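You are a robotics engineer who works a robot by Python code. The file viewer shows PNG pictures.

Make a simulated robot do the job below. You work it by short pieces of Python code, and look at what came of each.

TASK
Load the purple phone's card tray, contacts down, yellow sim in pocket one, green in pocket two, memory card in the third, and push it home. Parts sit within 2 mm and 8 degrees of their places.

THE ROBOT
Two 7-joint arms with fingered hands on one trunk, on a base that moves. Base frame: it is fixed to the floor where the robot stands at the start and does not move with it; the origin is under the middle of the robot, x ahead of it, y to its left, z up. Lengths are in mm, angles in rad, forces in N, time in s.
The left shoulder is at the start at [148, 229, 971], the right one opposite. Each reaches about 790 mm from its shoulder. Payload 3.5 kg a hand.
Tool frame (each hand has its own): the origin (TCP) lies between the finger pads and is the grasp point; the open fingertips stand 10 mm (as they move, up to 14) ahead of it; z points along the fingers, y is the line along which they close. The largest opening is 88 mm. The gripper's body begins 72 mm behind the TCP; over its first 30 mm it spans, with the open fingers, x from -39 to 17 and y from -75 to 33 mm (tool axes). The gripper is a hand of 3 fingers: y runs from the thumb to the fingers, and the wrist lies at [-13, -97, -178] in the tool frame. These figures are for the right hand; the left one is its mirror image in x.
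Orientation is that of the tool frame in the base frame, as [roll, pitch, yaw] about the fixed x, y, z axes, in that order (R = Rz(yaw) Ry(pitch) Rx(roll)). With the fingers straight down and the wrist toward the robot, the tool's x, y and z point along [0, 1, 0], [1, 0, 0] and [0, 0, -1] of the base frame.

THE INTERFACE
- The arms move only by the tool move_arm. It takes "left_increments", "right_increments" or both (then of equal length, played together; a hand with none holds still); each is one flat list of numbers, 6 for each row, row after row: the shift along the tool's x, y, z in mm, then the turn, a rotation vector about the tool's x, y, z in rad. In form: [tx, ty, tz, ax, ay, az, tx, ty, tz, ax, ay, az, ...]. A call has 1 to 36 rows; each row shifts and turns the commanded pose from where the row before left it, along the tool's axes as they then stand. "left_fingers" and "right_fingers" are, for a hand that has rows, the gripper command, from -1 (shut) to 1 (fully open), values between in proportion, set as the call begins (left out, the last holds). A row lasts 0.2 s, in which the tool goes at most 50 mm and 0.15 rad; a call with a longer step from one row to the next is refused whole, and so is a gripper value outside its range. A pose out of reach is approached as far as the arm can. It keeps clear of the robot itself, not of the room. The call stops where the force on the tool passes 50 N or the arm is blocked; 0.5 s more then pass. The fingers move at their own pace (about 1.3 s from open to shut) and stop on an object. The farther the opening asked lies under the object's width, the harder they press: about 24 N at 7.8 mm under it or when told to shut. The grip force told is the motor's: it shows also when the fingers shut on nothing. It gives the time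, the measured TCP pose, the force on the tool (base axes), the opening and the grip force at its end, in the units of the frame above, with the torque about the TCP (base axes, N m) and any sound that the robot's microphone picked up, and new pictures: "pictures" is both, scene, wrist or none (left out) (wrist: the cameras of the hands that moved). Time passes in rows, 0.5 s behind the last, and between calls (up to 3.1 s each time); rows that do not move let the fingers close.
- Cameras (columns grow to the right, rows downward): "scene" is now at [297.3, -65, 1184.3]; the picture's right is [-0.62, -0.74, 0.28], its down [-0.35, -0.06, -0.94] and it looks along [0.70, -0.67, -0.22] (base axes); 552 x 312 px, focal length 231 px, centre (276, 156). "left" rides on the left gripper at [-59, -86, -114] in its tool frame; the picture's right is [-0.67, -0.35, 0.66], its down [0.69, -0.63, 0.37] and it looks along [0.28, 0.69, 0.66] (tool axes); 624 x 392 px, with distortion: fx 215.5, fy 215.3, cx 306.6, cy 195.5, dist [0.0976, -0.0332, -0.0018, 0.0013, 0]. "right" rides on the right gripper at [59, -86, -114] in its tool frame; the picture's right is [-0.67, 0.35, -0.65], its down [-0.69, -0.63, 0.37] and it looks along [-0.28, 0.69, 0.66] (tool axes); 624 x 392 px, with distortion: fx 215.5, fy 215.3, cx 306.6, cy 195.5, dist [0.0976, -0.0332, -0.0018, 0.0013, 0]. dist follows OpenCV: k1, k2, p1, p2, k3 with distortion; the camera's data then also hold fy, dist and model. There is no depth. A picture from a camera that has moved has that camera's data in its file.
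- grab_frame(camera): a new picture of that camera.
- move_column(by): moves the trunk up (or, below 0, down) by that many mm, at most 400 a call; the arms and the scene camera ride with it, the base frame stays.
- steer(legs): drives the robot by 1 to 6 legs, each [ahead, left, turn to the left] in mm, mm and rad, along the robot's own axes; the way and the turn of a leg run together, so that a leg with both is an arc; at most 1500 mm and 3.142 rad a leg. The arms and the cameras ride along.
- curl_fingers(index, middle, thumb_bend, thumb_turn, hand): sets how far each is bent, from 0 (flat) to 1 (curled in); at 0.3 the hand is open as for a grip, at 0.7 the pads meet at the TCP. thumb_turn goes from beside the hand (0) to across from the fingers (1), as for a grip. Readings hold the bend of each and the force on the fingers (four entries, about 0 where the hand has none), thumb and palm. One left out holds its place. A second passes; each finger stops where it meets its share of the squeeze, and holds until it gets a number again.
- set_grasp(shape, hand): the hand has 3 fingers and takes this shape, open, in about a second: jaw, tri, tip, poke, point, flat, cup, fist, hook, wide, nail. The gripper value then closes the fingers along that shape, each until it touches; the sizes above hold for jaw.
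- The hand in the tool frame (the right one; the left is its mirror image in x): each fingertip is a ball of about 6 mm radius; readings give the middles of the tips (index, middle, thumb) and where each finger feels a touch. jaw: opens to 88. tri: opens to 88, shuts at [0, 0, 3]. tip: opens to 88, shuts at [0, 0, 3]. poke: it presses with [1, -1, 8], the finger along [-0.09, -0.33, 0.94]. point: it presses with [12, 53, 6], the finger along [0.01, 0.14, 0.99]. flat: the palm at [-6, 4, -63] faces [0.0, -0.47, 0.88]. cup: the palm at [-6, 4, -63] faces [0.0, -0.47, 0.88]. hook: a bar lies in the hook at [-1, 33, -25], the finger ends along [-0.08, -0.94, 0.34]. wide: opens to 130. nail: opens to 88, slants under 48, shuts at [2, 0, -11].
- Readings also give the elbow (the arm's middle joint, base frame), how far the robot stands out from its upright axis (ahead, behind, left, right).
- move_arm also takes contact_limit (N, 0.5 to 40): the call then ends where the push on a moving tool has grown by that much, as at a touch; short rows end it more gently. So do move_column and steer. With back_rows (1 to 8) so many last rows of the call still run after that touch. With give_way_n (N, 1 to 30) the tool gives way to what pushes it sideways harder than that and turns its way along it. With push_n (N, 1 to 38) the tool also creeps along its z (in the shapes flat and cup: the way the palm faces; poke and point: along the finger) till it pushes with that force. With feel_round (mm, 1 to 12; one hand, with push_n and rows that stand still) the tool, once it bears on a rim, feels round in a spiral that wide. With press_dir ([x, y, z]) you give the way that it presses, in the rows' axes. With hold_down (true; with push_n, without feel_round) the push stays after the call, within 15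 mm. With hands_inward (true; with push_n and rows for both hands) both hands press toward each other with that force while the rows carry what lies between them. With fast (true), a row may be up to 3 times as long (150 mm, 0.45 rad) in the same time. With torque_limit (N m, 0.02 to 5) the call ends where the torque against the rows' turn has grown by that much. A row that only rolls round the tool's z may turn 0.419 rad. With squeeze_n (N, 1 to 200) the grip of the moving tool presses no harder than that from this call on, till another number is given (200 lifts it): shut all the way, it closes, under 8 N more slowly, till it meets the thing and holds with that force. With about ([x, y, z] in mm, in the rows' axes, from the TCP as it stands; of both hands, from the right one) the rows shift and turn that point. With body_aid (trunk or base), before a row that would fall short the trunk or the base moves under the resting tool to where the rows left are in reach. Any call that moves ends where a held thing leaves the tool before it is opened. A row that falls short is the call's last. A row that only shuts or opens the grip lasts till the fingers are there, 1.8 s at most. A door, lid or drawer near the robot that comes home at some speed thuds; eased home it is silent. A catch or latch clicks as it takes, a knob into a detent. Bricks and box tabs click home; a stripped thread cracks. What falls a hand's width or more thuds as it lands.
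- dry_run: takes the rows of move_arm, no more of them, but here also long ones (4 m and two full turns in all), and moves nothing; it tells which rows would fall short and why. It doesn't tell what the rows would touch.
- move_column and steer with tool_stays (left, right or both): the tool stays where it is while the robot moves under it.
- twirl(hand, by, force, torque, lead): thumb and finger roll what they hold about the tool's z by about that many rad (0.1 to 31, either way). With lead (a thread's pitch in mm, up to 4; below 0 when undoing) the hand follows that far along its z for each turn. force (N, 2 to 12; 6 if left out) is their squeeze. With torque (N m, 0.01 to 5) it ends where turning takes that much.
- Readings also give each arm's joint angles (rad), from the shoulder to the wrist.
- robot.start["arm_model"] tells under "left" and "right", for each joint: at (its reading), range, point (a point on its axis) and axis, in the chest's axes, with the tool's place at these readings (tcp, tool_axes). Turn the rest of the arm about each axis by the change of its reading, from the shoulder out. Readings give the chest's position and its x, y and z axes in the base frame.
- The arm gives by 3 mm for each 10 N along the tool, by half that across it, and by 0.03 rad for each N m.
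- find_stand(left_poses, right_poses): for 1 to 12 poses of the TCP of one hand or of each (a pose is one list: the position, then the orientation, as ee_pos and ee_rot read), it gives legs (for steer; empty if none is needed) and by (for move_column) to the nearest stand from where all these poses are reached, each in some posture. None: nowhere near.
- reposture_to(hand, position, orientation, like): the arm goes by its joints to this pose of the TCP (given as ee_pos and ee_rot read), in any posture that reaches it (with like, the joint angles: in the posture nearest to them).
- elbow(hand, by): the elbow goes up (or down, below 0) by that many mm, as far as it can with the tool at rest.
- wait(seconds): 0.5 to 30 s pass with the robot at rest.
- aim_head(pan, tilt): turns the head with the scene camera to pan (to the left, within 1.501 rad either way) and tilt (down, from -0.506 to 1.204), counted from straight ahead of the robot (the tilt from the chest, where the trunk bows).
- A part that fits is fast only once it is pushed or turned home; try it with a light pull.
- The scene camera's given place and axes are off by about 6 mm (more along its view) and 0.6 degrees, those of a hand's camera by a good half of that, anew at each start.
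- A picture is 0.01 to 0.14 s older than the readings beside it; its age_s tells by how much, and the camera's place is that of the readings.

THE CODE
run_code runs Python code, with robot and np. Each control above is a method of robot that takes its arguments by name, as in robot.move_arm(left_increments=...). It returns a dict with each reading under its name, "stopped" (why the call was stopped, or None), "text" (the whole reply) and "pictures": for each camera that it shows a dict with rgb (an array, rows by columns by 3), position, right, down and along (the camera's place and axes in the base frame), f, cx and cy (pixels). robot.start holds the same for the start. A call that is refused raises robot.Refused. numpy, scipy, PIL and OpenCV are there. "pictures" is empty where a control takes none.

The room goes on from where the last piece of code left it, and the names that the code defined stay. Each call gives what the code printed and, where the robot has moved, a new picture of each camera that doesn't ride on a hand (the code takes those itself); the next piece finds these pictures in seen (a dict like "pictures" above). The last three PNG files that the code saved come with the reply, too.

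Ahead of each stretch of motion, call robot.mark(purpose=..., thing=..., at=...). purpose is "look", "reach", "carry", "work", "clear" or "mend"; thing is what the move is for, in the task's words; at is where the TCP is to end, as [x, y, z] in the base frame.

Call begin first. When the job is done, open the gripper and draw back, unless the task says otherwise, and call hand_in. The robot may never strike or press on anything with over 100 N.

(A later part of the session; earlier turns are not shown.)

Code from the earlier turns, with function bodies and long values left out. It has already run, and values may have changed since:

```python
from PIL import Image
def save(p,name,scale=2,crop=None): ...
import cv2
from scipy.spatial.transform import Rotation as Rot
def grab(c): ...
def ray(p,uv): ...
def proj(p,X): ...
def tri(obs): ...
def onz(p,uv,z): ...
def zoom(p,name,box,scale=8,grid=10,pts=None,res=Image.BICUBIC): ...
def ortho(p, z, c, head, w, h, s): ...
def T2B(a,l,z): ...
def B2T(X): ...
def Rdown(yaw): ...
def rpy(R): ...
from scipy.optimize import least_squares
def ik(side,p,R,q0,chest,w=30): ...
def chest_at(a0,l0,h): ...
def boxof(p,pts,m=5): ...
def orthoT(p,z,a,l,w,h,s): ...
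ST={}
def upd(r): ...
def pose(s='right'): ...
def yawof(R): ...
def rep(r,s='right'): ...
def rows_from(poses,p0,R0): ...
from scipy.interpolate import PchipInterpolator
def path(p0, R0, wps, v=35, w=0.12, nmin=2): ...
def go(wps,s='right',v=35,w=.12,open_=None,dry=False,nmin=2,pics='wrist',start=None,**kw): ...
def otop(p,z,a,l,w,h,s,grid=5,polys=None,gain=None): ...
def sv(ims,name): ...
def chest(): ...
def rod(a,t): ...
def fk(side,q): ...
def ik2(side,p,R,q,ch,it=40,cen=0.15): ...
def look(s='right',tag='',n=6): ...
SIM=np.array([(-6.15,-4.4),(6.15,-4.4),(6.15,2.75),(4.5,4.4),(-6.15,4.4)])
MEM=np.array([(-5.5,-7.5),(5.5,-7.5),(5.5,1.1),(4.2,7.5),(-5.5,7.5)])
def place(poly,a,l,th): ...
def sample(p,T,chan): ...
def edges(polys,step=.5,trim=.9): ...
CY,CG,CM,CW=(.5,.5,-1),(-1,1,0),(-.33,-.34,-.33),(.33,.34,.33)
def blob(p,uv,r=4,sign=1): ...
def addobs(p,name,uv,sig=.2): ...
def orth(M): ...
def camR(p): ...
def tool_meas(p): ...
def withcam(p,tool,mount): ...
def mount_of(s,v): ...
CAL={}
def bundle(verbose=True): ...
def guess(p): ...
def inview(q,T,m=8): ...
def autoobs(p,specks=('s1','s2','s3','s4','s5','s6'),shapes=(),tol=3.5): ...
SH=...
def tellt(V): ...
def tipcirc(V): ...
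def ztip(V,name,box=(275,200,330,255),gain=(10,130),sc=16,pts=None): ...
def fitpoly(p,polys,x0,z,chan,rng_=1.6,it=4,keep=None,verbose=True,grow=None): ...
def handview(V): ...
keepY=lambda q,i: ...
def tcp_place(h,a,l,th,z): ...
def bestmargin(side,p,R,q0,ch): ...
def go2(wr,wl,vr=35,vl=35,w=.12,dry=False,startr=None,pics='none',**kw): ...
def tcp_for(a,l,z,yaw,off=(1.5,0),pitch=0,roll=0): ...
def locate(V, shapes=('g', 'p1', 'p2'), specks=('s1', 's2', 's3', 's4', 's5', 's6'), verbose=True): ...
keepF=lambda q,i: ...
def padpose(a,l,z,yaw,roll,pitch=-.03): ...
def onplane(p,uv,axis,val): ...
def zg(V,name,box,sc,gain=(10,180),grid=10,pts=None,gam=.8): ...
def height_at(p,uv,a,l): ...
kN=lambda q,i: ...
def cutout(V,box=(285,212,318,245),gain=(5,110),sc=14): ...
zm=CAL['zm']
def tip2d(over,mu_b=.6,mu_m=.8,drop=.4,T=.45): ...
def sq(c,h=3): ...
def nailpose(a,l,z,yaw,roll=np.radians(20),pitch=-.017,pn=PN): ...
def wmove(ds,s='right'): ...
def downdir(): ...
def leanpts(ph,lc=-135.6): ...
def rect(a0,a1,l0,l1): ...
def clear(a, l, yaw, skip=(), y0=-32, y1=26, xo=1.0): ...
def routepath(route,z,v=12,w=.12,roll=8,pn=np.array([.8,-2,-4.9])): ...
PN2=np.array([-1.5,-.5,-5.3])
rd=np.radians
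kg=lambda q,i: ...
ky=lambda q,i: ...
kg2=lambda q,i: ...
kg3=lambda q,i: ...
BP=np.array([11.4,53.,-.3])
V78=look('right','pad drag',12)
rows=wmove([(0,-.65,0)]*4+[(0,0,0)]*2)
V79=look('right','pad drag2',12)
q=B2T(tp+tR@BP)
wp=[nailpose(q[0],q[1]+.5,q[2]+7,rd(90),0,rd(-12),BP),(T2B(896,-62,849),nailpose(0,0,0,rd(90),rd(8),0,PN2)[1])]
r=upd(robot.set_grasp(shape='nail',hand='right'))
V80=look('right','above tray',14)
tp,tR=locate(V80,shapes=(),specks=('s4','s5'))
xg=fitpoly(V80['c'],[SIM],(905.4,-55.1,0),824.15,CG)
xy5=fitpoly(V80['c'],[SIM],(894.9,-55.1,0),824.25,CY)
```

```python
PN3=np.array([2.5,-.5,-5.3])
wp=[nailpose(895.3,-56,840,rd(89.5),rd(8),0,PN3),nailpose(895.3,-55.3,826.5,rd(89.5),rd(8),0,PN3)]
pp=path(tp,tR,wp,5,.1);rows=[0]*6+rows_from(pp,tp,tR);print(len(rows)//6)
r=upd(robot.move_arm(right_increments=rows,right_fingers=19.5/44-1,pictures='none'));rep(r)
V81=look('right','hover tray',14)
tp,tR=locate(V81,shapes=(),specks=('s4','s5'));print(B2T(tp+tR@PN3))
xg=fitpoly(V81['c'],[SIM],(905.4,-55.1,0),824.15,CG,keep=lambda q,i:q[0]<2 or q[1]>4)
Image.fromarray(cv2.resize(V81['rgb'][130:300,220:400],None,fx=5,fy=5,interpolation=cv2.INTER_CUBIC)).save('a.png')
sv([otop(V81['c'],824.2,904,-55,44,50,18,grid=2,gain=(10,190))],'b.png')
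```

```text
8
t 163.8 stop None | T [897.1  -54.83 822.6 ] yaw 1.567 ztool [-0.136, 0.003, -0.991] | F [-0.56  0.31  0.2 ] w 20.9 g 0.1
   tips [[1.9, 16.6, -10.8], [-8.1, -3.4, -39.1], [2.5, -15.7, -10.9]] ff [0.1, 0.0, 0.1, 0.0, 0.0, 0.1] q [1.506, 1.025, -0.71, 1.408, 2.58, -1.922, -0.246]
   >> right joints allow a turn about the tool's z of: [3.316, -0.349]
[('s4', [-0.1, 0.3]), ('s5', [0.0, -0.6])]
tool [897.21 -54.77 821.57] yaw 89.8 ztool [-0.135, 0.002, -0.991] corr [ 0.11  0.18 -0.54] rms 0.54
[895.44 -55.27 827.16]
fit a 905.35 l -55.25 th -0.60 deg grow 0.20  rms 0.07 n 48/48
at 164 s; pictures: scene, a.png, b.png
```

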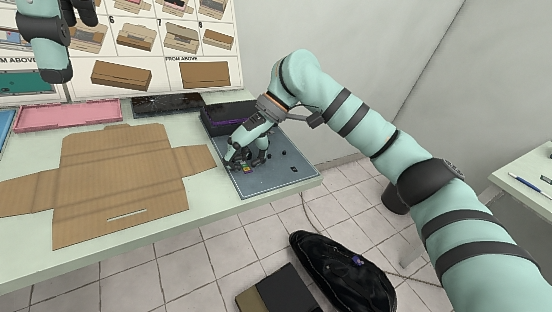

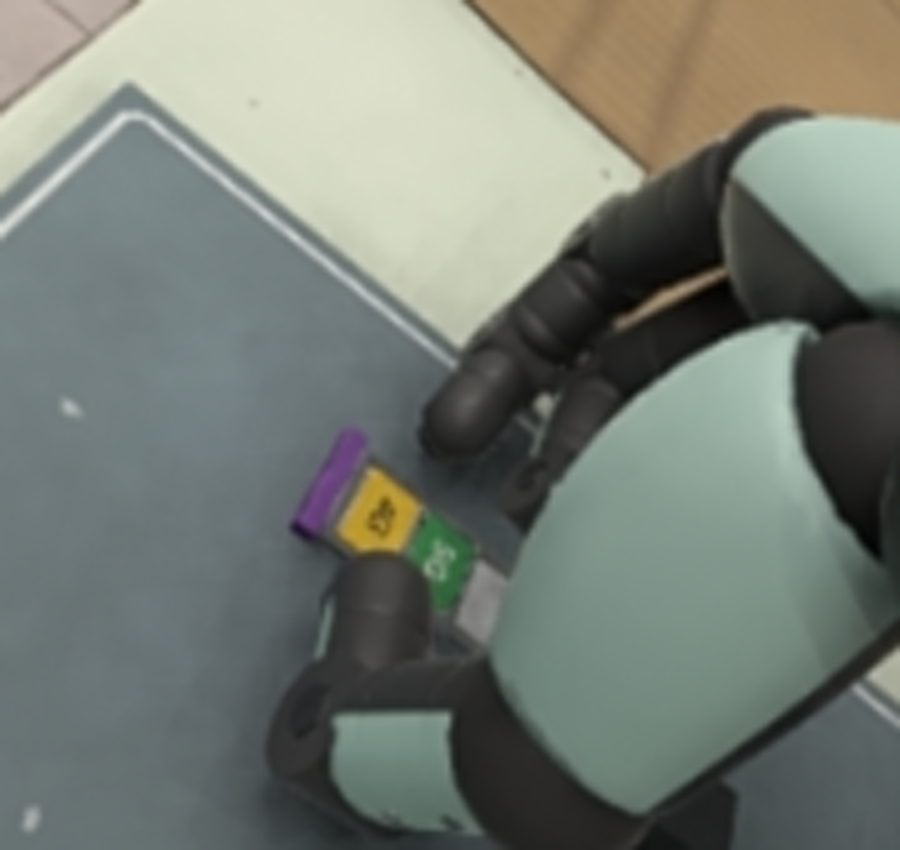

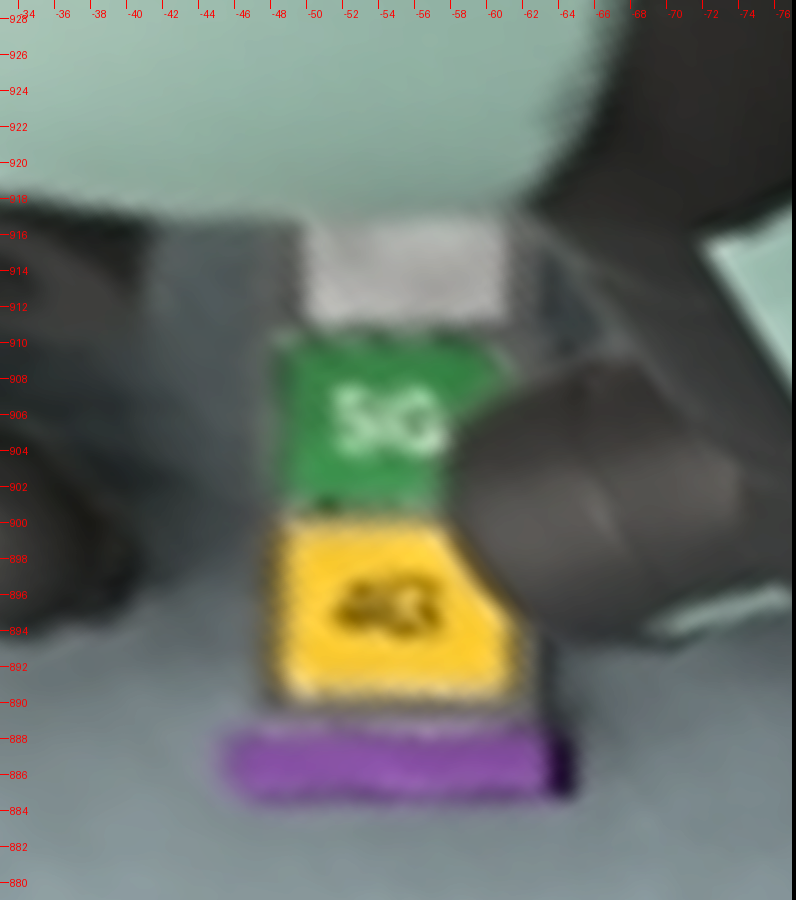

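```python
rows=wmove([(0,0,-2),(0,0,-1.8),(0,0,0),(0,0,0),(0,0,0)])
r=upd(robot.move_arm(right_increments=rows,push_n=3.5,press_dir=downdir(),hold_down=True,pictures='none'));rep(r)
ff=ST['right_finger forces']
if ff[0]>.5 and ff[4]>.5:
    r=upd(robot.move_arm(right_increments=[0]*6*6,right_fingers=-1,squeeze_n=4,push_n=3.5,press_dir=downdir(),pictures='none'));rep(r)
V82=look('right','tray pinched',14)
tp,tR=locate(V82,shapes=(),specks=('s4','s5'));print(B2T(tp+tR@PN3))
Image.fromarray(cv2.resize(V82['rgb'][130:300,220:400],None,fx=5,fy=5,interpolation=cv2.INTER_CUBIC)).save('a.png')
sv([otop(V['c'],824.2,904,-55,30,50,18,grid=2,gain=(10,190)) for V in (V81,V82)],'b.png')
```

```text
t 164.9 stop None | T [897.51 -54.24 817.7 ] yaw 1.567 ztool [-0.136, 0.003, -0.991] | F [-0.09 -0.58  6.  ] w 20.3 g 0.0
   tips [[1.9, 16.6, -10.8], [-8.1, -3.4, -39.1], [0.7, -15.7, -11.3]] ff [2.9, 0.1, 0.0, 0.0, 2.4, 0.1] q [1.499, 1.019, -0.709, 1.407, 2.571, -1.916, -0.255]
   >> right_touch: [[1.3, 15.0, -5.0], -, [-1.8, -13.2, -6.1]]
   >> right joints allow a turn about the tool's z of: [3.316, -0.349]
t 166.4 stop None | T [897.55 -54.33 817.6 ] yaw 1.567 ztool [-0.136, 0.003, -0.991] | F [-0.19  0.46  2.9 ] w 11.7 g 4.2
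   tips [[2.1, 10.9, -11.1], [-7.8, -2.7, -45.5], [1.9, -12.5, -12.4]] ff [4.8, 0.0, 0.0, 0.0, 3.8, 0.1] q [1.499, 1.021, -0.709, 1.408, 2.571, -1.916, -0.253]
   >> right_touch: [[1.2, 6.3, -7.3], -, [-0.7, -8.4, -6.4]]
   >> right joints allow a turn about the tool's z of: [3.316, -0.349]
[('s4', [-0.9, 0.2]), ('s5', [-0.6, 0.1])]
tool [897.49 -54.19 817.26] yaw 89.8 ztool [-0.136, 0.002, -0.991] corr [0.24 0.24 0.13] rms 0.24
[895.73 -54.7  822.85]
at 166 s; pictures: scene, a.png, b.png
```

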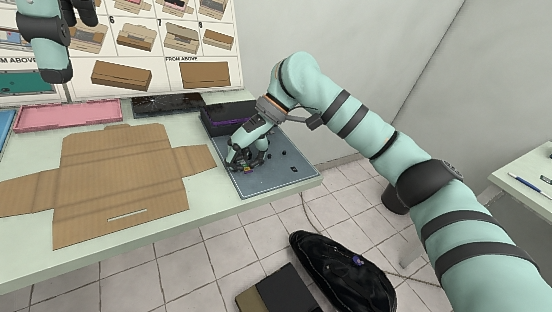

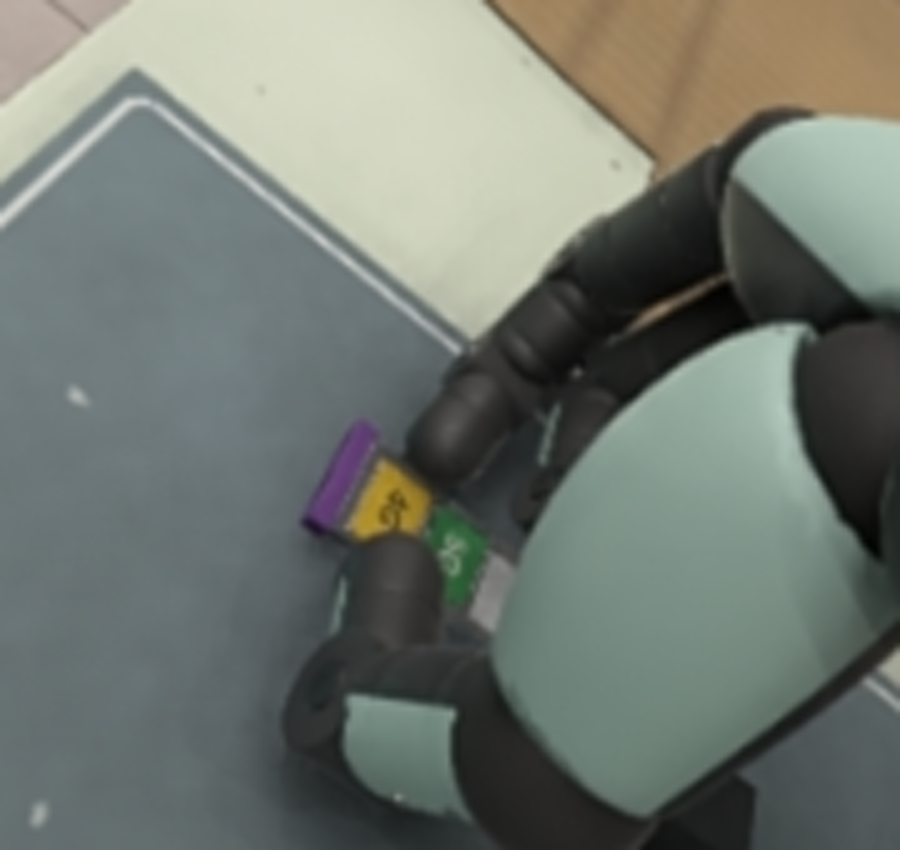

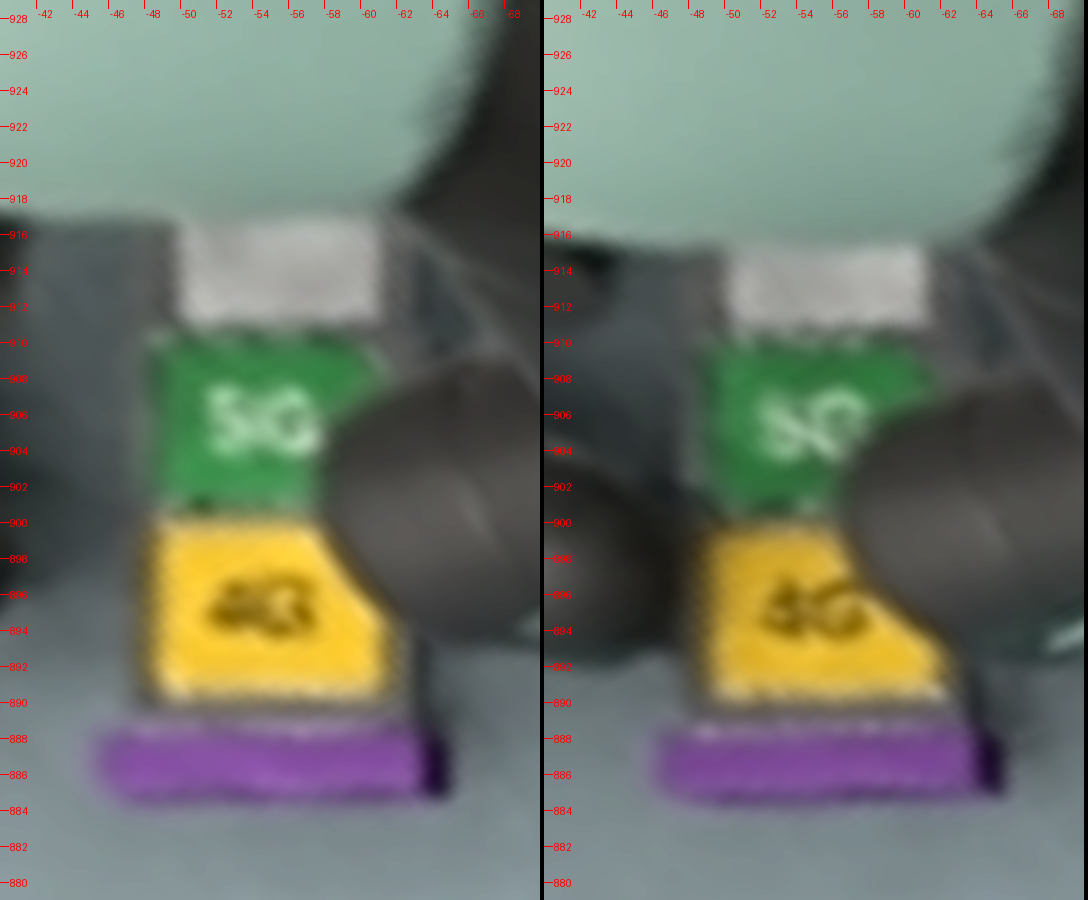

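```python
robot.mark(purpose='carry',thing='card tray',at=[float(x) for x in tp+T2B(-20,0,0)])
rows=wmove([(0,0,2),(-2.5,0,1.6),(-5.5,0,0),(-6,0,0),(-4.5,0,0),(-1.5,0,0)])
r=upd(robot.move_arm(right_increments=rows,pictures='none'));rep(r)
V83=look('right','tray lifted',14)
tp,tR=locate(V83,shapes=(),specks=('s4','s5','s3'));print(B2T(tp+tR@PN3))
def hv(V,z=5.2): return otop(handview(V),z,-1,-6,44,30,16,grid=2,gain=(10,190))
for V in (V82,V83):
    h=handview(V)
    a=fitpoly(h,[SIM],(-1.5,1.7,-np.pi/2),6.7,CY,keep=lambda q,i:(q[0]<0 or q[1]<-4.2) and q[0]<5)
    b=fitpoly(h,[SIM],(-1.2,-8.6,-np.pi/2),5.3,CG,keep=lambda q,i:(q[0]<0 or q[1]>4.2))
sv([hv(V82),hv(V83)],'b.png')
```

```text
t 167.8 stop None | T [878.03 -54.3  820.8 ] yaw 1.564 ztool [-0.138, 0.002, -0.99] | F [-0.84 -0.34 -0.5 ] w 11.0 g 4.1
   tips [[1.6, 10.0, -10.0], [-8.5, -2.7, -45.7], [0.9, -12.9, -12.3]] ff [4.3, 0.0, 0.0, 0.1, 2.7, 0.1] q [1.461, 1.072, -0.691, 1.518, 2.573, -1.88, -0.222]
   >> right_touch: [[1.0, 5.9, -5.6], -, [-2.3, -9.6, -6.1]]
   >> right joints allow a turn about the tool's z of: [3.316, -0.349]
[('s4', [0.6, 0.4]), ('s5', [0.6, -0.0])]
tool [877.69 -53.9  819.96] yaw 89.7 ztool [-0.136, 0.002, -0.991] corr [-0.27  0.03 -0.32] rms 0.30
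[875.93 -54.4  825.55]
fit a -1.68 l 3.49 th -88.34 deg grow 0.16  rms 0.12 n 46/46
fit a 0.31 l -8.18 th -89.28 deg grow 0.59  rms 0.16 n 44/44
fit a -2.44 l 3.64 th -86.18 deg grow 0.24  rms 0.14 n 46/46
fit a 0.32 l -8.26 th -88.60 deg grow 0.77  rms 0.21 n 44/44
at 168 s; pictures: scene, b.png
```

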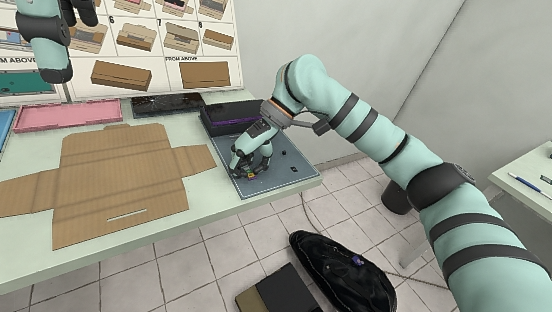

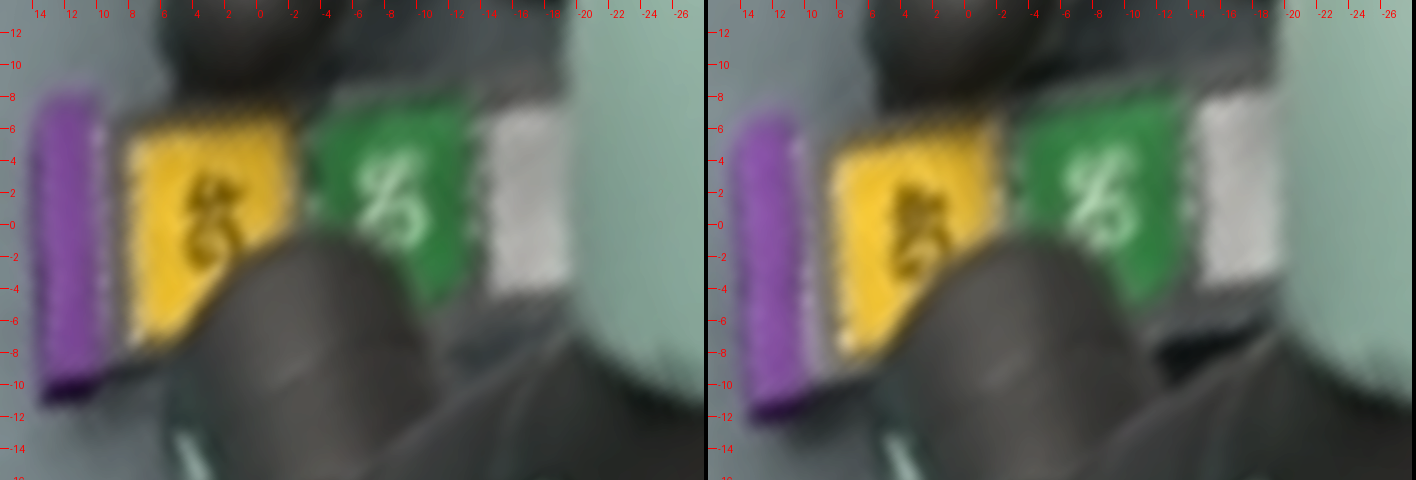

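```python
r=upd(robot.wait(seconds=3));rep(r)
V84=look('right','tray held',14);V84['c']=withcam(V84,(tp,tR),CAL['mo']['right'])
sv([hv(V83),hv(V84)],'b.png')
```

```text
t 170.8 stop None | T [878.31 -54.19 820.7 ] yaw 1.568 ztool [-0.136, 0.002, -0.991] | F [-0.28 -0.11 -0.7 ] w 10.4 g 4.4
   tips [[2.7, 10.8, -10.4], [-7.9, -2.5, -46.0], [3.6, -14.4, -11.8]] ff [4.2, 0.1, 0.0, 0.0, 3.3, 0.0] q [1.461, 1.072, -0.691, 1.517, 2.574, -1.88, -0.222]
   >> right_touch: [[1.4, 5.7, -5.8], -, [1.3, -8.7, -5.9]]
at 171 s; pictures: scene, b.png
```

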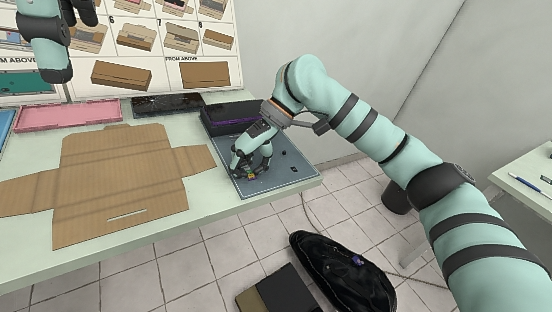

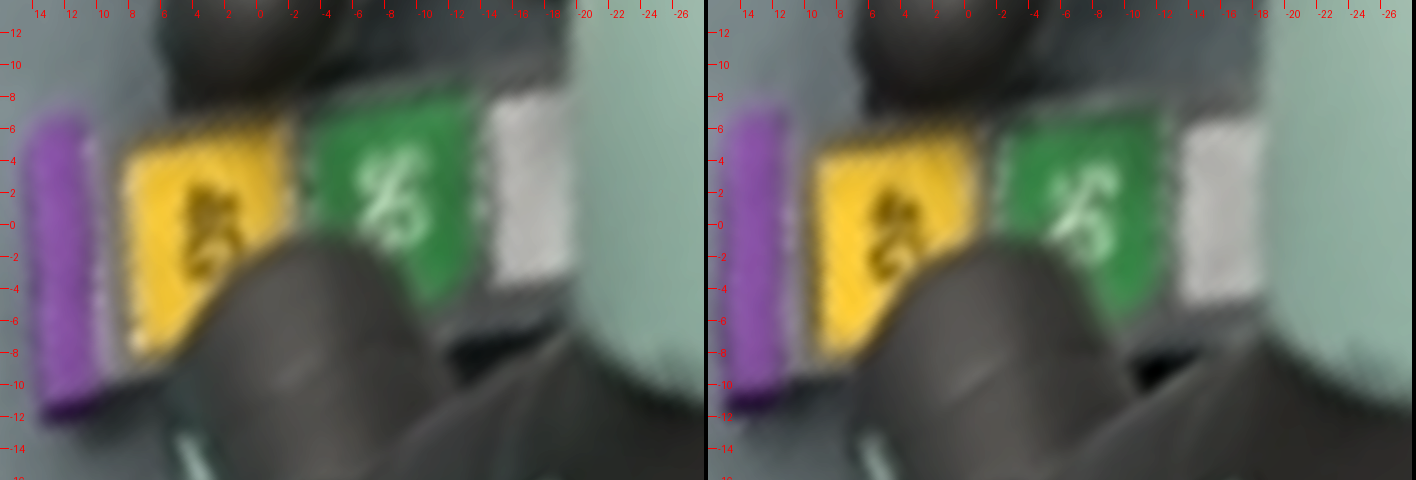

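```python
r=upd(robot.wait(seconds=3));rep(r)
V85=look('right','tray held2',14);V85['c']=withcam(V85,(tp,tR),CAL['mo']['right'])
sv([hv(V84),hv(V85)],'b.png')
sv([otop(V['c'],827,884,-55,30,50,16,grid=2,gain=(10,190)) for V in (V83,V84,V85)],'a.png')
```

```text
t 173.8 stop None | T [878.31 -54.19 820.6 ] yaw 1.568 ztool [-0.136, 0.002, -0.991] | F [-0.06 -0.13  1.2 ] w 10.4 g 3.8
   tips [[2.7, 10.8, -10.4], [-7.9, -2.5, -46.0], [3.6, -14.4, -11.8]] ff [4.2, 0.0, 0.0, 0.0, 3.4, 0.0] q [1.461, 1.072, -0.691, 1.517, 2.574, -1.88, -0.222]
   >> right_touch: [[2.3, 5.9, -6.3], -, [1.1, -8.7, -5.8]]
at 174 s; pictures: scene, b.png, a.png
```

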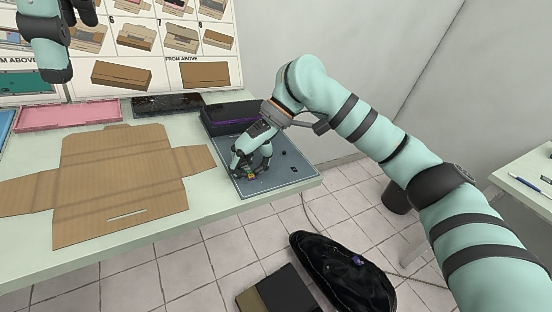

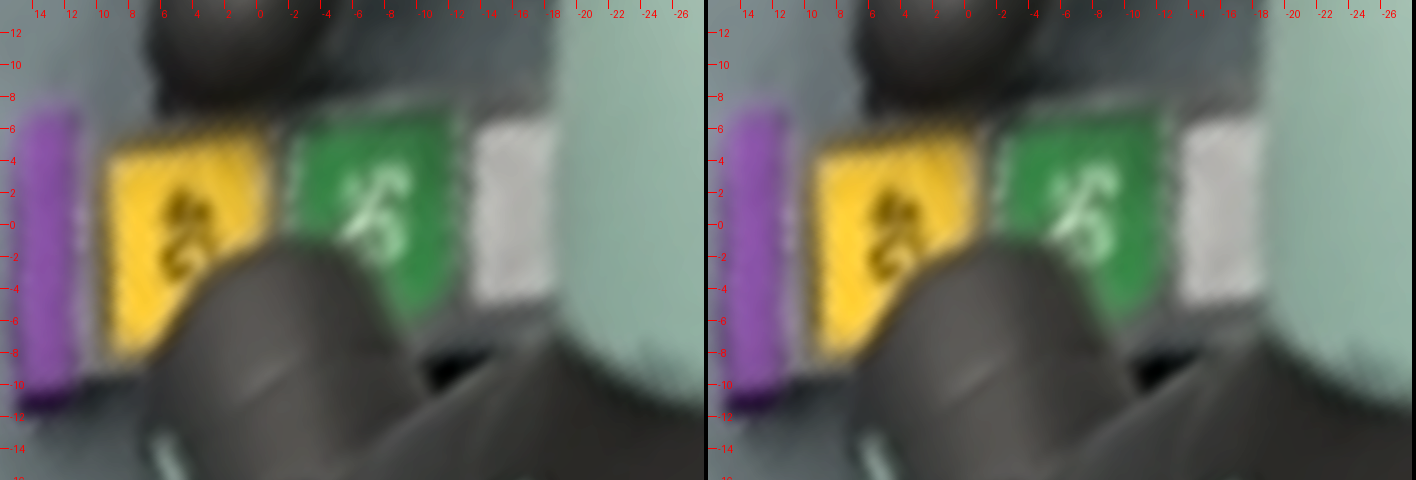

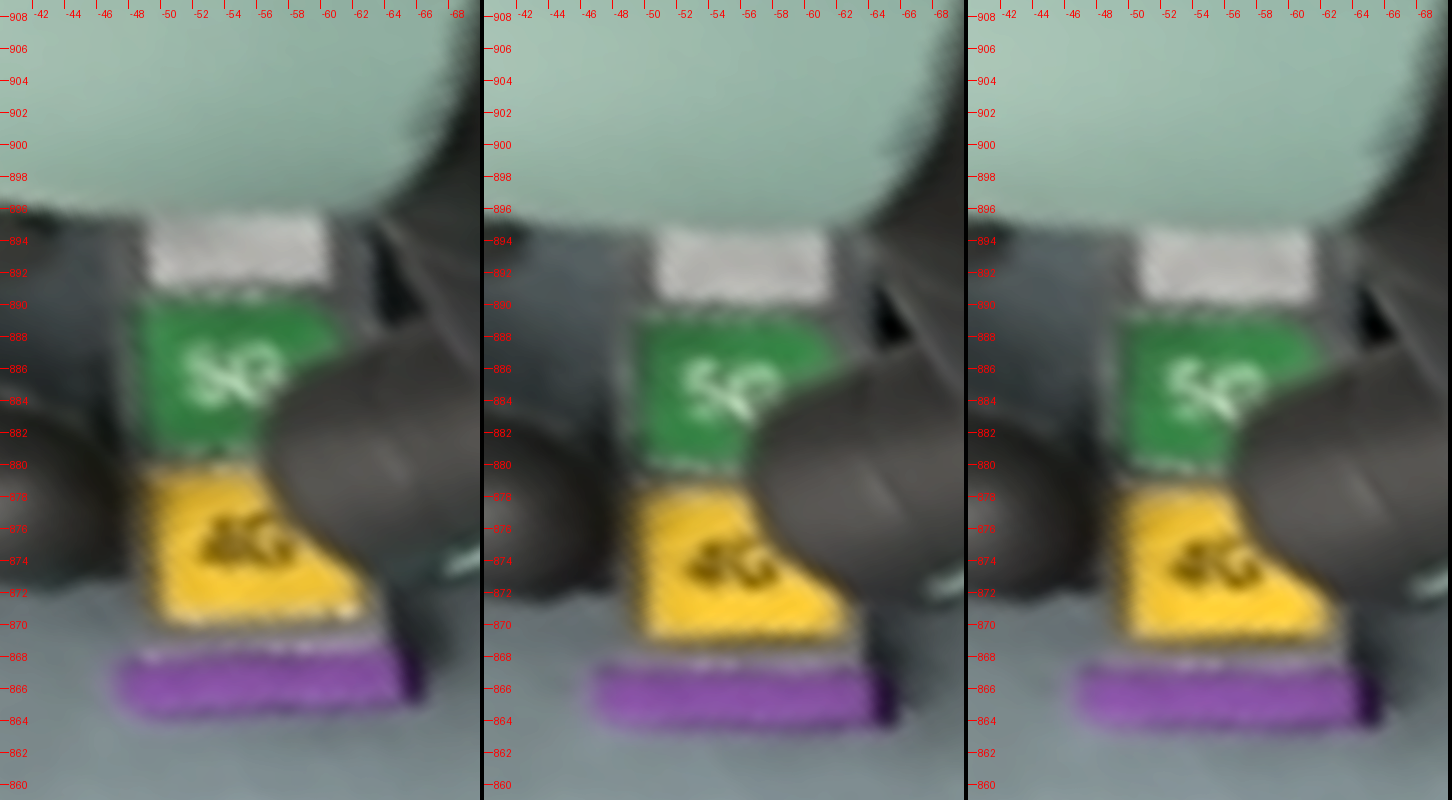

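```python
rows=wmove([(0,0,-1.5),(0,0,-1.1),(0,0,0),(0,0,0)])
r=upd(robot.move_arm(right_increments=rows,push_n=1.5,press_dir=downdir(),pictures='none'));rep(r)
robot.mark(purpose='clear',thing='card tray',at=[float(x) for x in tp+T2B(0,0,5)])
r=upd(robot.move_arm(right_increments=wmove([(0,0,0),(0,0,0),(0,0,.5),(0,0,3),(0,0,3)]),right_fingers=21/44-1,pictures='none'));rep(r)
V86=look('right','tray set',14)
tp,tR=locate(V86,shapes=(),specks=('s4','s5','s3'));print(B2T(tp+tR@PN3))
sv([otop(V86['c'],824.2,884,-55,30,50,18,grid=2,gain=(10,190))],'b.png')
M=CAL['X']['m'];print(M,np.degrees(SH['m'][1]))
PN4=np.array([1.5,-1.,-5.3])
wp=[nailpose(873,-62,836,rd(82),rd(8),0,PN4),nailpose(868,-105,840,rd(0),rd(8),0,PN4),nailpose(864,-147,835,rd(-82),rd(8),0,PN4),nailpose(M[0],M[1],826.8,rd(-90.3),rd(8),0,PN4)]
go(wp,start=(tp,tR),v=12,w=.125,dry=True)
```

```text
t 174.8 stop None | T [876.3  -54.03 817.8 ] yaw 1.568 ztool [-0.136, 0.002, -0.991] | F [-0.09  0.5   3.2 ] w 11.0 g 3.8
   tips [[3.2, 9.2, -11.4], [-7.9, -2.5, -46.0], [2.1, -12.8, -11.5]] ff [4.5, 0.0, 0.0, 0.0, 5.4, 0.0] q [1.456, 1.07, -0.691, 1.52, 2.569, -1.876, -0.225]
   >> right_touch: [[2.0, 6.0, -7.3], -, [0.9, -8.8, -6.5]]
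   >> right joints allow a turn about the tool's z of: [3.316, -0.349]
t 176.9 stop None | T [877.17 -52.71 824.5 ] yaw 1.568 ztool [-0.136, 0.002, -0.991] | F [-0.17  0.15  0.4 ] w 20.7 g 0.0
   tips [[2.1, 16.3, -9.9], [-7.9, -2.5, -40.8], [1.5, -17.2, -13.1]] ff [0.0, 0.1, 0.2, 0.0, 0.0, 0.1] q [1.47, 1.072, -0.695, 1.517, 2.58, -1.883, -0.215]
   >> right joints allow a turn about the tool's z of: [3.316, -0.349]
[('s4', [-0.2, -0.5]), ('s5', [-0.1, -0.9])]
tool [877.7  -52.99 823.48] yaw 89.8 ztool [-0.136, 0.001, -0.991] corr [ 0.35 -0.08 -0.36] rms 0.42
[875.94 -53.48 829.07]
[ 863.55 -150.02  823.48] 179.7
Traceback (most recent call last):
  File "code127", line 11, in <module>
    go(wp,start=(tp,tR),v=12,w=.125,dry=True)
    ~~^^^^^^^^^^^^^^^^^^^^^^^^^^^^^^^^^^^^^^^
  File "code12", line 38, in go
    if dry: print(len(rows)//6,robot.dry_run(**a)['text']);return
                               ~~~~~~~~~~~~~^^^^^
Refused: increments must be a list of 6 to 216 entries
at 177 s; pictures: scene, b.png
```

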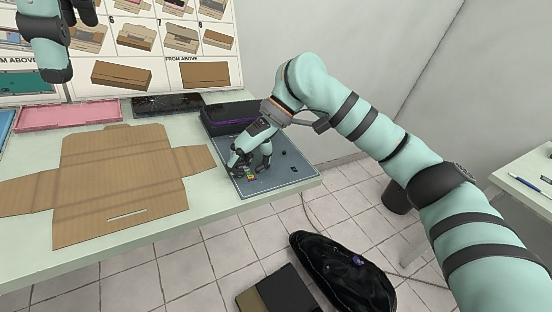

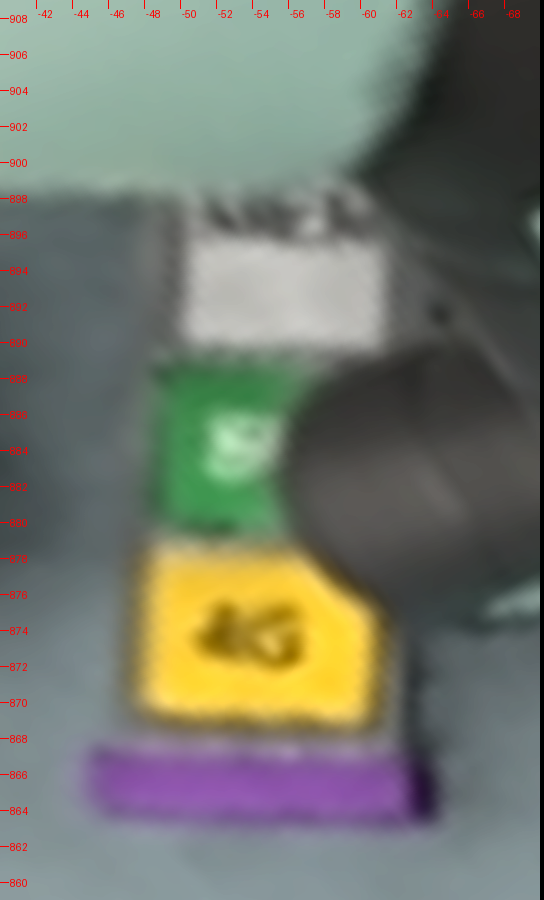

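```python
def npath(ws,pn,v=12,w=.125,p0=None,R0=None,nmin=2):
    # ws rows: a,l,z,yaw,roll,pitch (deg) of the tool point pn; first row = start
    W=np.array(ws,float);ang=np.radians(W[:,3:])
    d=np.maximum(np.maximum(np.linalg.norm(np.diff(W[:,:3],axis=0),axis=1)/v,np.linalg.norm(np.diff(ang,axis=0),axis=1)/w),1e-3)
    s=np.r_[0,np.cumsum(d)];f=PchipInterpolator(s,np.c_[W[:,:3],ang]);n=max(nmin,int(np.ceil(s[-1]))+1)
    while True:
        prof=np.minimum(1,np.minimum(np.arange(n)+.6,np.arange(n)[::-1]+.5)/2.2);u=np.cumsum(prof)/prof.sum()*s[-1]
        X=f(u);dd=np.diff(np.vstack([f(0),X]),axis=0)
        if np.linalg.norm(dd[:,:3],axis=1).max()<=min(49,v*1.25) and np.linalg.norm(dd[:,3:],axis=1).max()<=min(.145,w*1.25): break
        n+=1
    return [nailpose(*x,pn) for x in X]
def params(tp,tR,pn,yaw_hint=0):
    q=B2T(tp+tR@pn)
    s=least_squares(lambda x:Rot.from_matrix(nailpose(0,0,0,*x,pn)[1].T@tR).as_rotvec(),[yawof(tR),0,0])
    y=np.degrees(s.x);y[0]+=360*np.round((yaw_hint-y[0])/360)
    return list(q)+list(y)
PN4=np.array([-2.,-1.,-5.3])
w0=params(tp,tR,PN4);print(np.round(w0,1))
ws=[w0,(878,-60,836,82,8,0),(870,-103,839,0,8,0),(864,-147,834,-82,8,0),(M[0],M[1],826.8,-90.3,8,0)]
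pp=npath(ws,PN4,v=12,w=.135);rows=rows_from(pp,tp,tR);print(len(pp))
d=robot.dry_run(right_increments=rows);print(d['text'])
print(B2T(np.array(ST['left_ee_pos'])),B2T(np.array(ST['left_elbow'])))
```

```text
[880.4 -54.  828.5  89.8   7.8  -0. ]
25
right hand would fall short: row 24 (row 24: joint 3, 7 at its end (1 is at the shoulder); short by 3.0 mm and 0.052 rad; another posture of the arm reaches the last pose; with body_aid the robot looks for a place from which the rows are in reach)
right fingertips at the last pose, as now bent (base frame): [[741.0, -479.0, 832.0], [735.0, -456.0, 862.0], [753.0, -448.0, 834.0]]
[ 804.33  130.22 1091.3 ] [ 675.05  431.65 1209.  ]
at 177 s; pictures: scene
```

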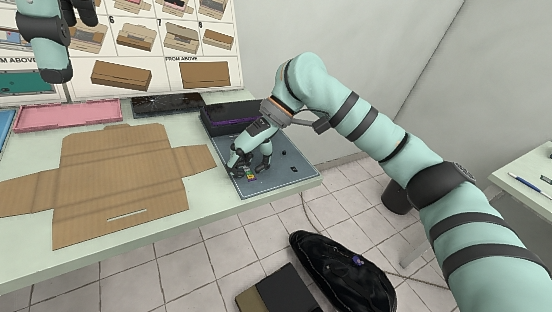

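```python
for yw,ro,pi_ in [(-86,8,0),(-84,8,0),(-82,8,0),(-88,5,0),(-90.3,4,0),(-88,8,2),(-88,8,-2),(-88,11,0)]:
    ws=[w0,(878,-60,836,82,8,0),(870,-103,839,0,8,0),(864,-147,834,yw+8,ro,pi_),(M[0],M[1],821.8,yw,ro,pi_)]
    pp=npath(ws,PN4,v=12,w=.135);rows=rows_from(pp,tp,tR)
    print(yw,ro,pi_,len(pp),robot.dry_run(right_increments=rows)['text'].split('\n')[0][:170])
```

```text
-86 8 0 24 right hand would fall short: row 24 (row 24: joint 3, 7 at its end (1 is at the shoulder); short by 4.0 mm and 0.035 rad; another posture of the arm reaches the last pose
-84 8 0 24 every row is in reach
-82 8 0 24 every row is in reach
-88 5 0 25 every row is in reach
-90.3 4 0 25 every row is in reach
-88 8 2 25 every row is in reach
-88 8 -2 25 right hand would fall short: row 24 (row 24: joint 3, 7 at its end (1 is at the shoulder); short by 7.0 mm and 0.07 rad; another posture of the arm reaches the last pose;
-88 11 0 25 right hand would fall short: row 24 (row 24: joint 3, 7 at its end (1 is at the shoulder); short by 8.0 mm and 0.07 rad; another posture of the arm reaches the last pose;
at 177 s; pictures: scene
```

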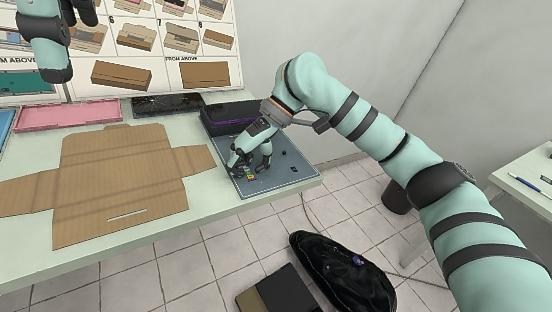

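```python
ws=[w0,(878,-60,836,82,8,0),(870,-103,839,0,8,0),(864,-147,834,-76,7,.5),(M[0],M[1],826.8,-84.5,7,.5)]
pp=npath(ws,PN4,v=12,w=.135);rows=rows_from(pp,tp,tR)
robot.mark(purpose='reach',thing='memory card',at=[float(x) for x in nailpose(M[0],M[1],zm,rd(-84.5),rd(7),0,PN4)[0]])
r=upd(robot.move_arm(right_increments=rows,right_fingers=15/44-1,pictures='none'));rep(r)
V87=look('right','hover m',16)
tp,tR=locate(V87,shapes=(),specks=('s2','s3','s4','s5','s6'));print(B2T(tp+tR@PN4))
Image.fromarray(cv2.resize(V87['rgb'],None,fx=2,fy=2,interpolation=cv2.INTER_CUBIC)).save('a.png')
sv([otop(V87['c'],zm+.7,863,-150,36,50,18,grid=2,gain=(10,150),polys=[place(MEM,M[0],M[1],rd(179.7))]),otop(V87['c'],824.2,884,-55,30,50,18,grid=2,gain=(10,190))],'b.png')
```

```text
t 182.3 stop None | T [ 865.62 -152.18  821.5 ] yaw -1.478 ztool [0.119, 0.024, -0.993] | F [0.28 0.65 0.1 ] w 15.5 g 0.0
   tips [[1.9, 13.8, -10.5], [-8.1, -3.1, -40.1], [2.3, -13.8, -11.9]] ff [0.0, 0.0, 0.0, 0.0, 0.0, 0.1] q [2.763, 1.0, -2.532, 1.974, 2.091, -1.482, 3.023]
   >> right joints allow a turn about the tool's z of: [0.0, -1.745]
[('s2', [0.8, -0.4]), ('s3', [0.4, -0.3]), ('s4', [0.6, -0.4])]
tool [ 865.04 -151.62  821.67] yaw -84.7 ztool [0.119, 0.023, -0.993] corr [ 0.09  0.3  -0.12] rms 0.22
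[ 862.35 -150.93  826.7 ]
at 182 s; pictures: scene, a.png, b.png
```

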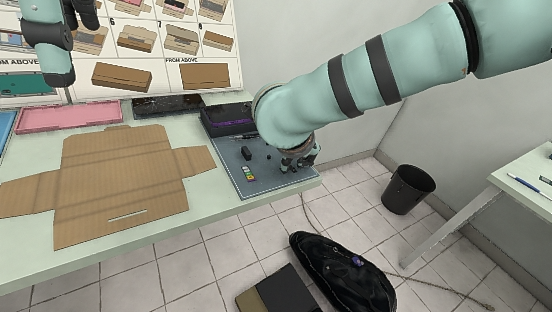

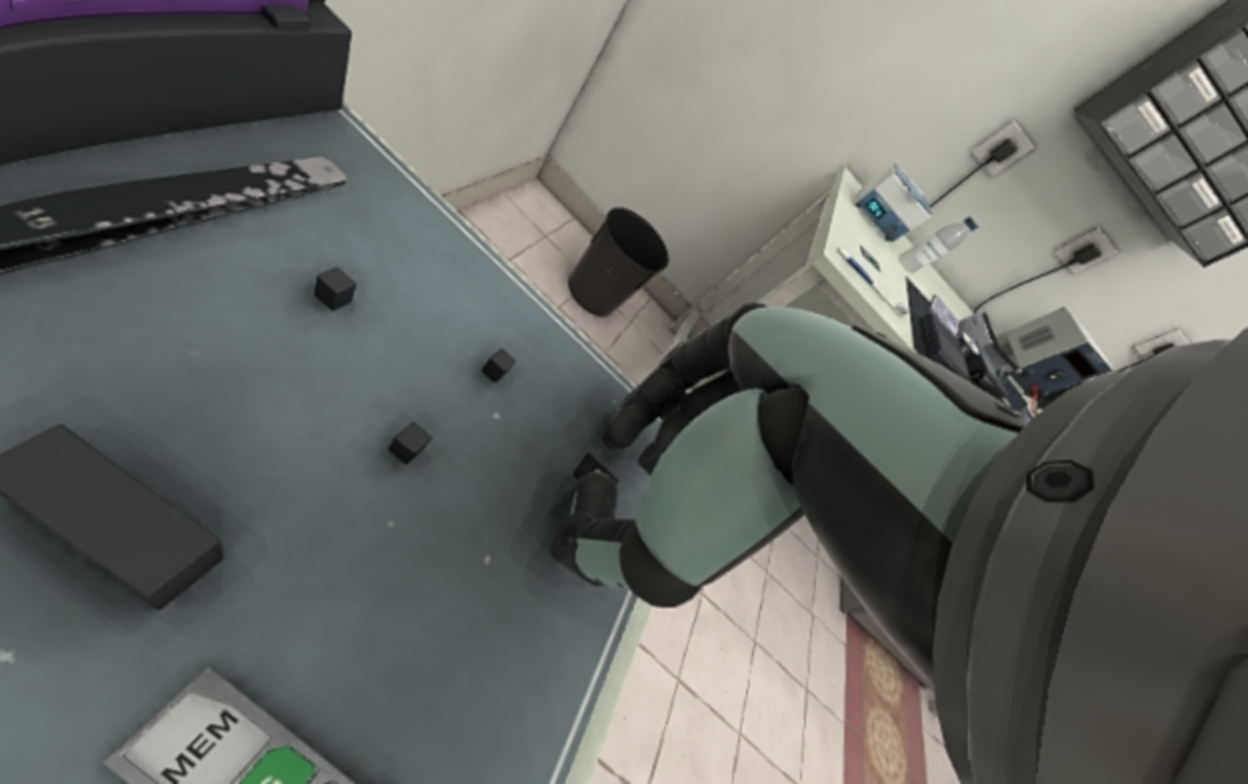

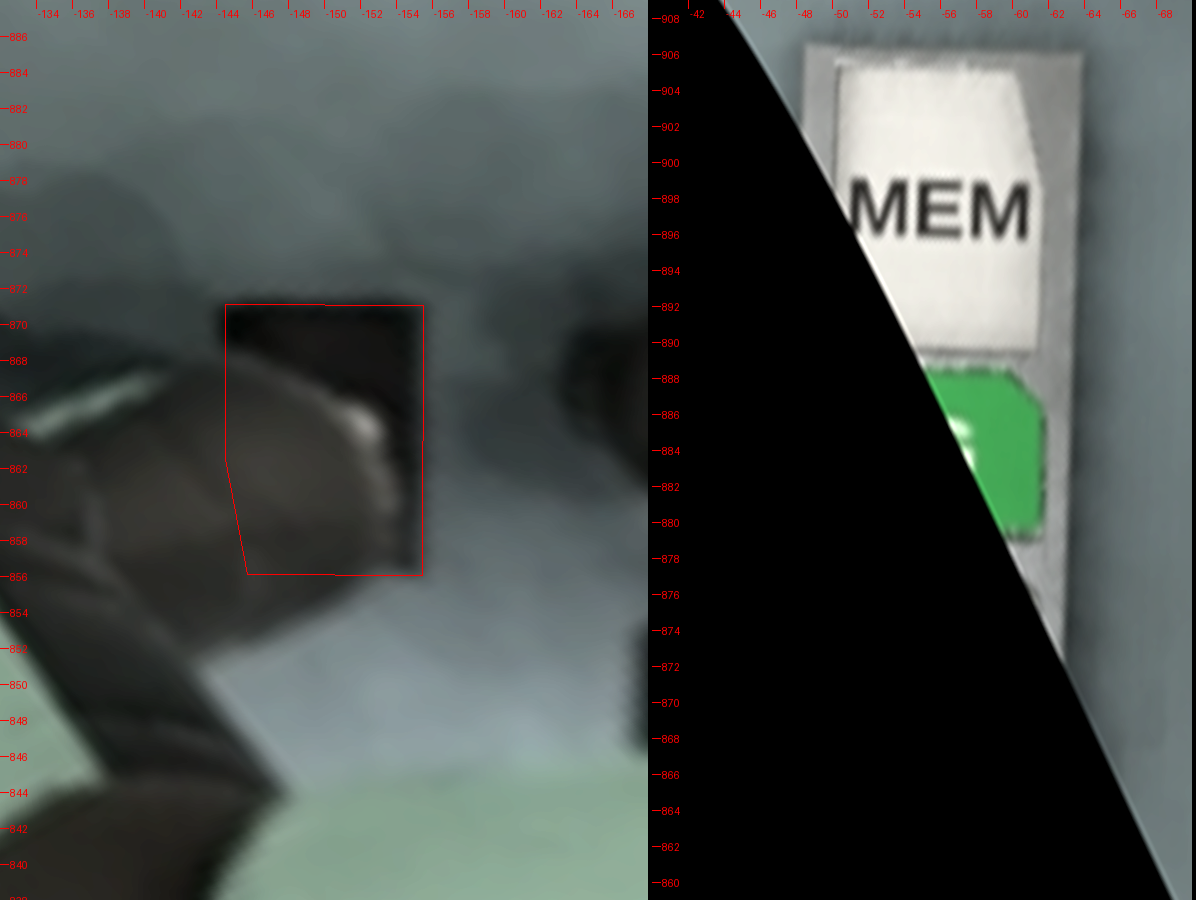

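```python
rows=wmove([(.7,.5,-1.6),(.4,.3,-1.5),(0,0,0),(0,0,0),(0,0,0)])
r=upd(robot.move_arm(right_increments=rows,push_n=5,press_dir=downdir(),hold_down=True,pictures='none'));rep(r)
V88=look('right','pressed m',10)
tp,tR=locate(V88,shapes=(),specks=('s2','s3','s4'));q=B2T(tp+tR@PN4);print(q)
ff=ST['right_finger forces']
if ff[0]>1.2 and ff[4]>1.2 and np.abs(q[:2]-M[:2]).max()<1.3:
    r=upd(robot.move_arm(right_increments=[0]*6*6,right_fingers=-1,squeeze_n=5.5,push_n=5,press_dir=downdir(),pictures='none'));rep(r)
V89=look('right','shut m',14)
tp,tR=locate(V89,shapes=(),specks=('s2','s3','s4'));q=B2T(tp+tR@PN4);print(q)
sv([otop(V['c'],zm+.7,863,-150,30,36,20,grid=2,gain=(0,120),polys=[place(MEM,M[0],M[1],rd(179.7))]) for V in (V88,V89)],'b.png')
```

```text
t 183.5 stop None | T [ 865.21 -150.09  818.  ] yaw -1.476 ztool [0.122, 0.018, -0.992] | F [ 0.52 -0.76  5.8 ] w 15.7 g 0.0
   tips [[2.0, 13.0, -10.1], [-8.1, -3.1, -40.1], [2.3, -13.8, -11.9]] ff [4.0, 0.0, 0.0, 0.0, 1.5, 0.0] q [2.749, 0.993, -2.529, 1.97, 2.079, -1.473, 3.032]
   >> right_touch: [[2.5, 13.1, -4.5], -, [-1.5, -8.9, -5.3]]
   >> right joints allow a turn about the tool's z of: [0.0, -1.745]
[('s2', [1.6, 0.6]), ('s3', [1.2, 0.1]), ('s4', [1.6, 0.7])]
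tool [ 865.81 -150.65  817.66] yaw -84.6 ztool [0.121, 0.019, -0.992] corr [ 0.69  0.11 -0.5 ] rms 0.57
[ 863.1  -149.94  822.69]
t 185.0 stop None | T [ 865.23 -149.86  818.2 ] yaw -1.476 ztool [0.121, 0.02, -0.992] | F [ 0.22 -1.1   5.1 ] w 6.8 g 5.2
   tips [[3.6, 8.3, -10.4], [-6.6, -4.2, -46.7], [2.2, -10.9, -12.2]] ff [8.1, 0.0, 0.1, 0.0, 7.8, 0.0] q [2.749, 0.995, -2.529, 1.97, 2.079, -1.473, 3.03]
   >> right_touch: [[0.4, 5.8, -4.8], -, [-1.1, -6.2, -5.3]]
   >> right joints allow a turn about the tool's z of: [0.0, -1.745]
[('s2', [1.6, 0.6]), ('s3', [1.2, 0.2]), ('s4', [1.6, 0.7])]
tool [ 865.88 -150.43  817.88] yaw -84.6 ztool [0.121, 0.021, -0.992] corr [ 0.69  0.11 -0.46] rms 0.52
[ 863.16 -149.73  822.91]
at 185 s; pictures: scene, b.png
```

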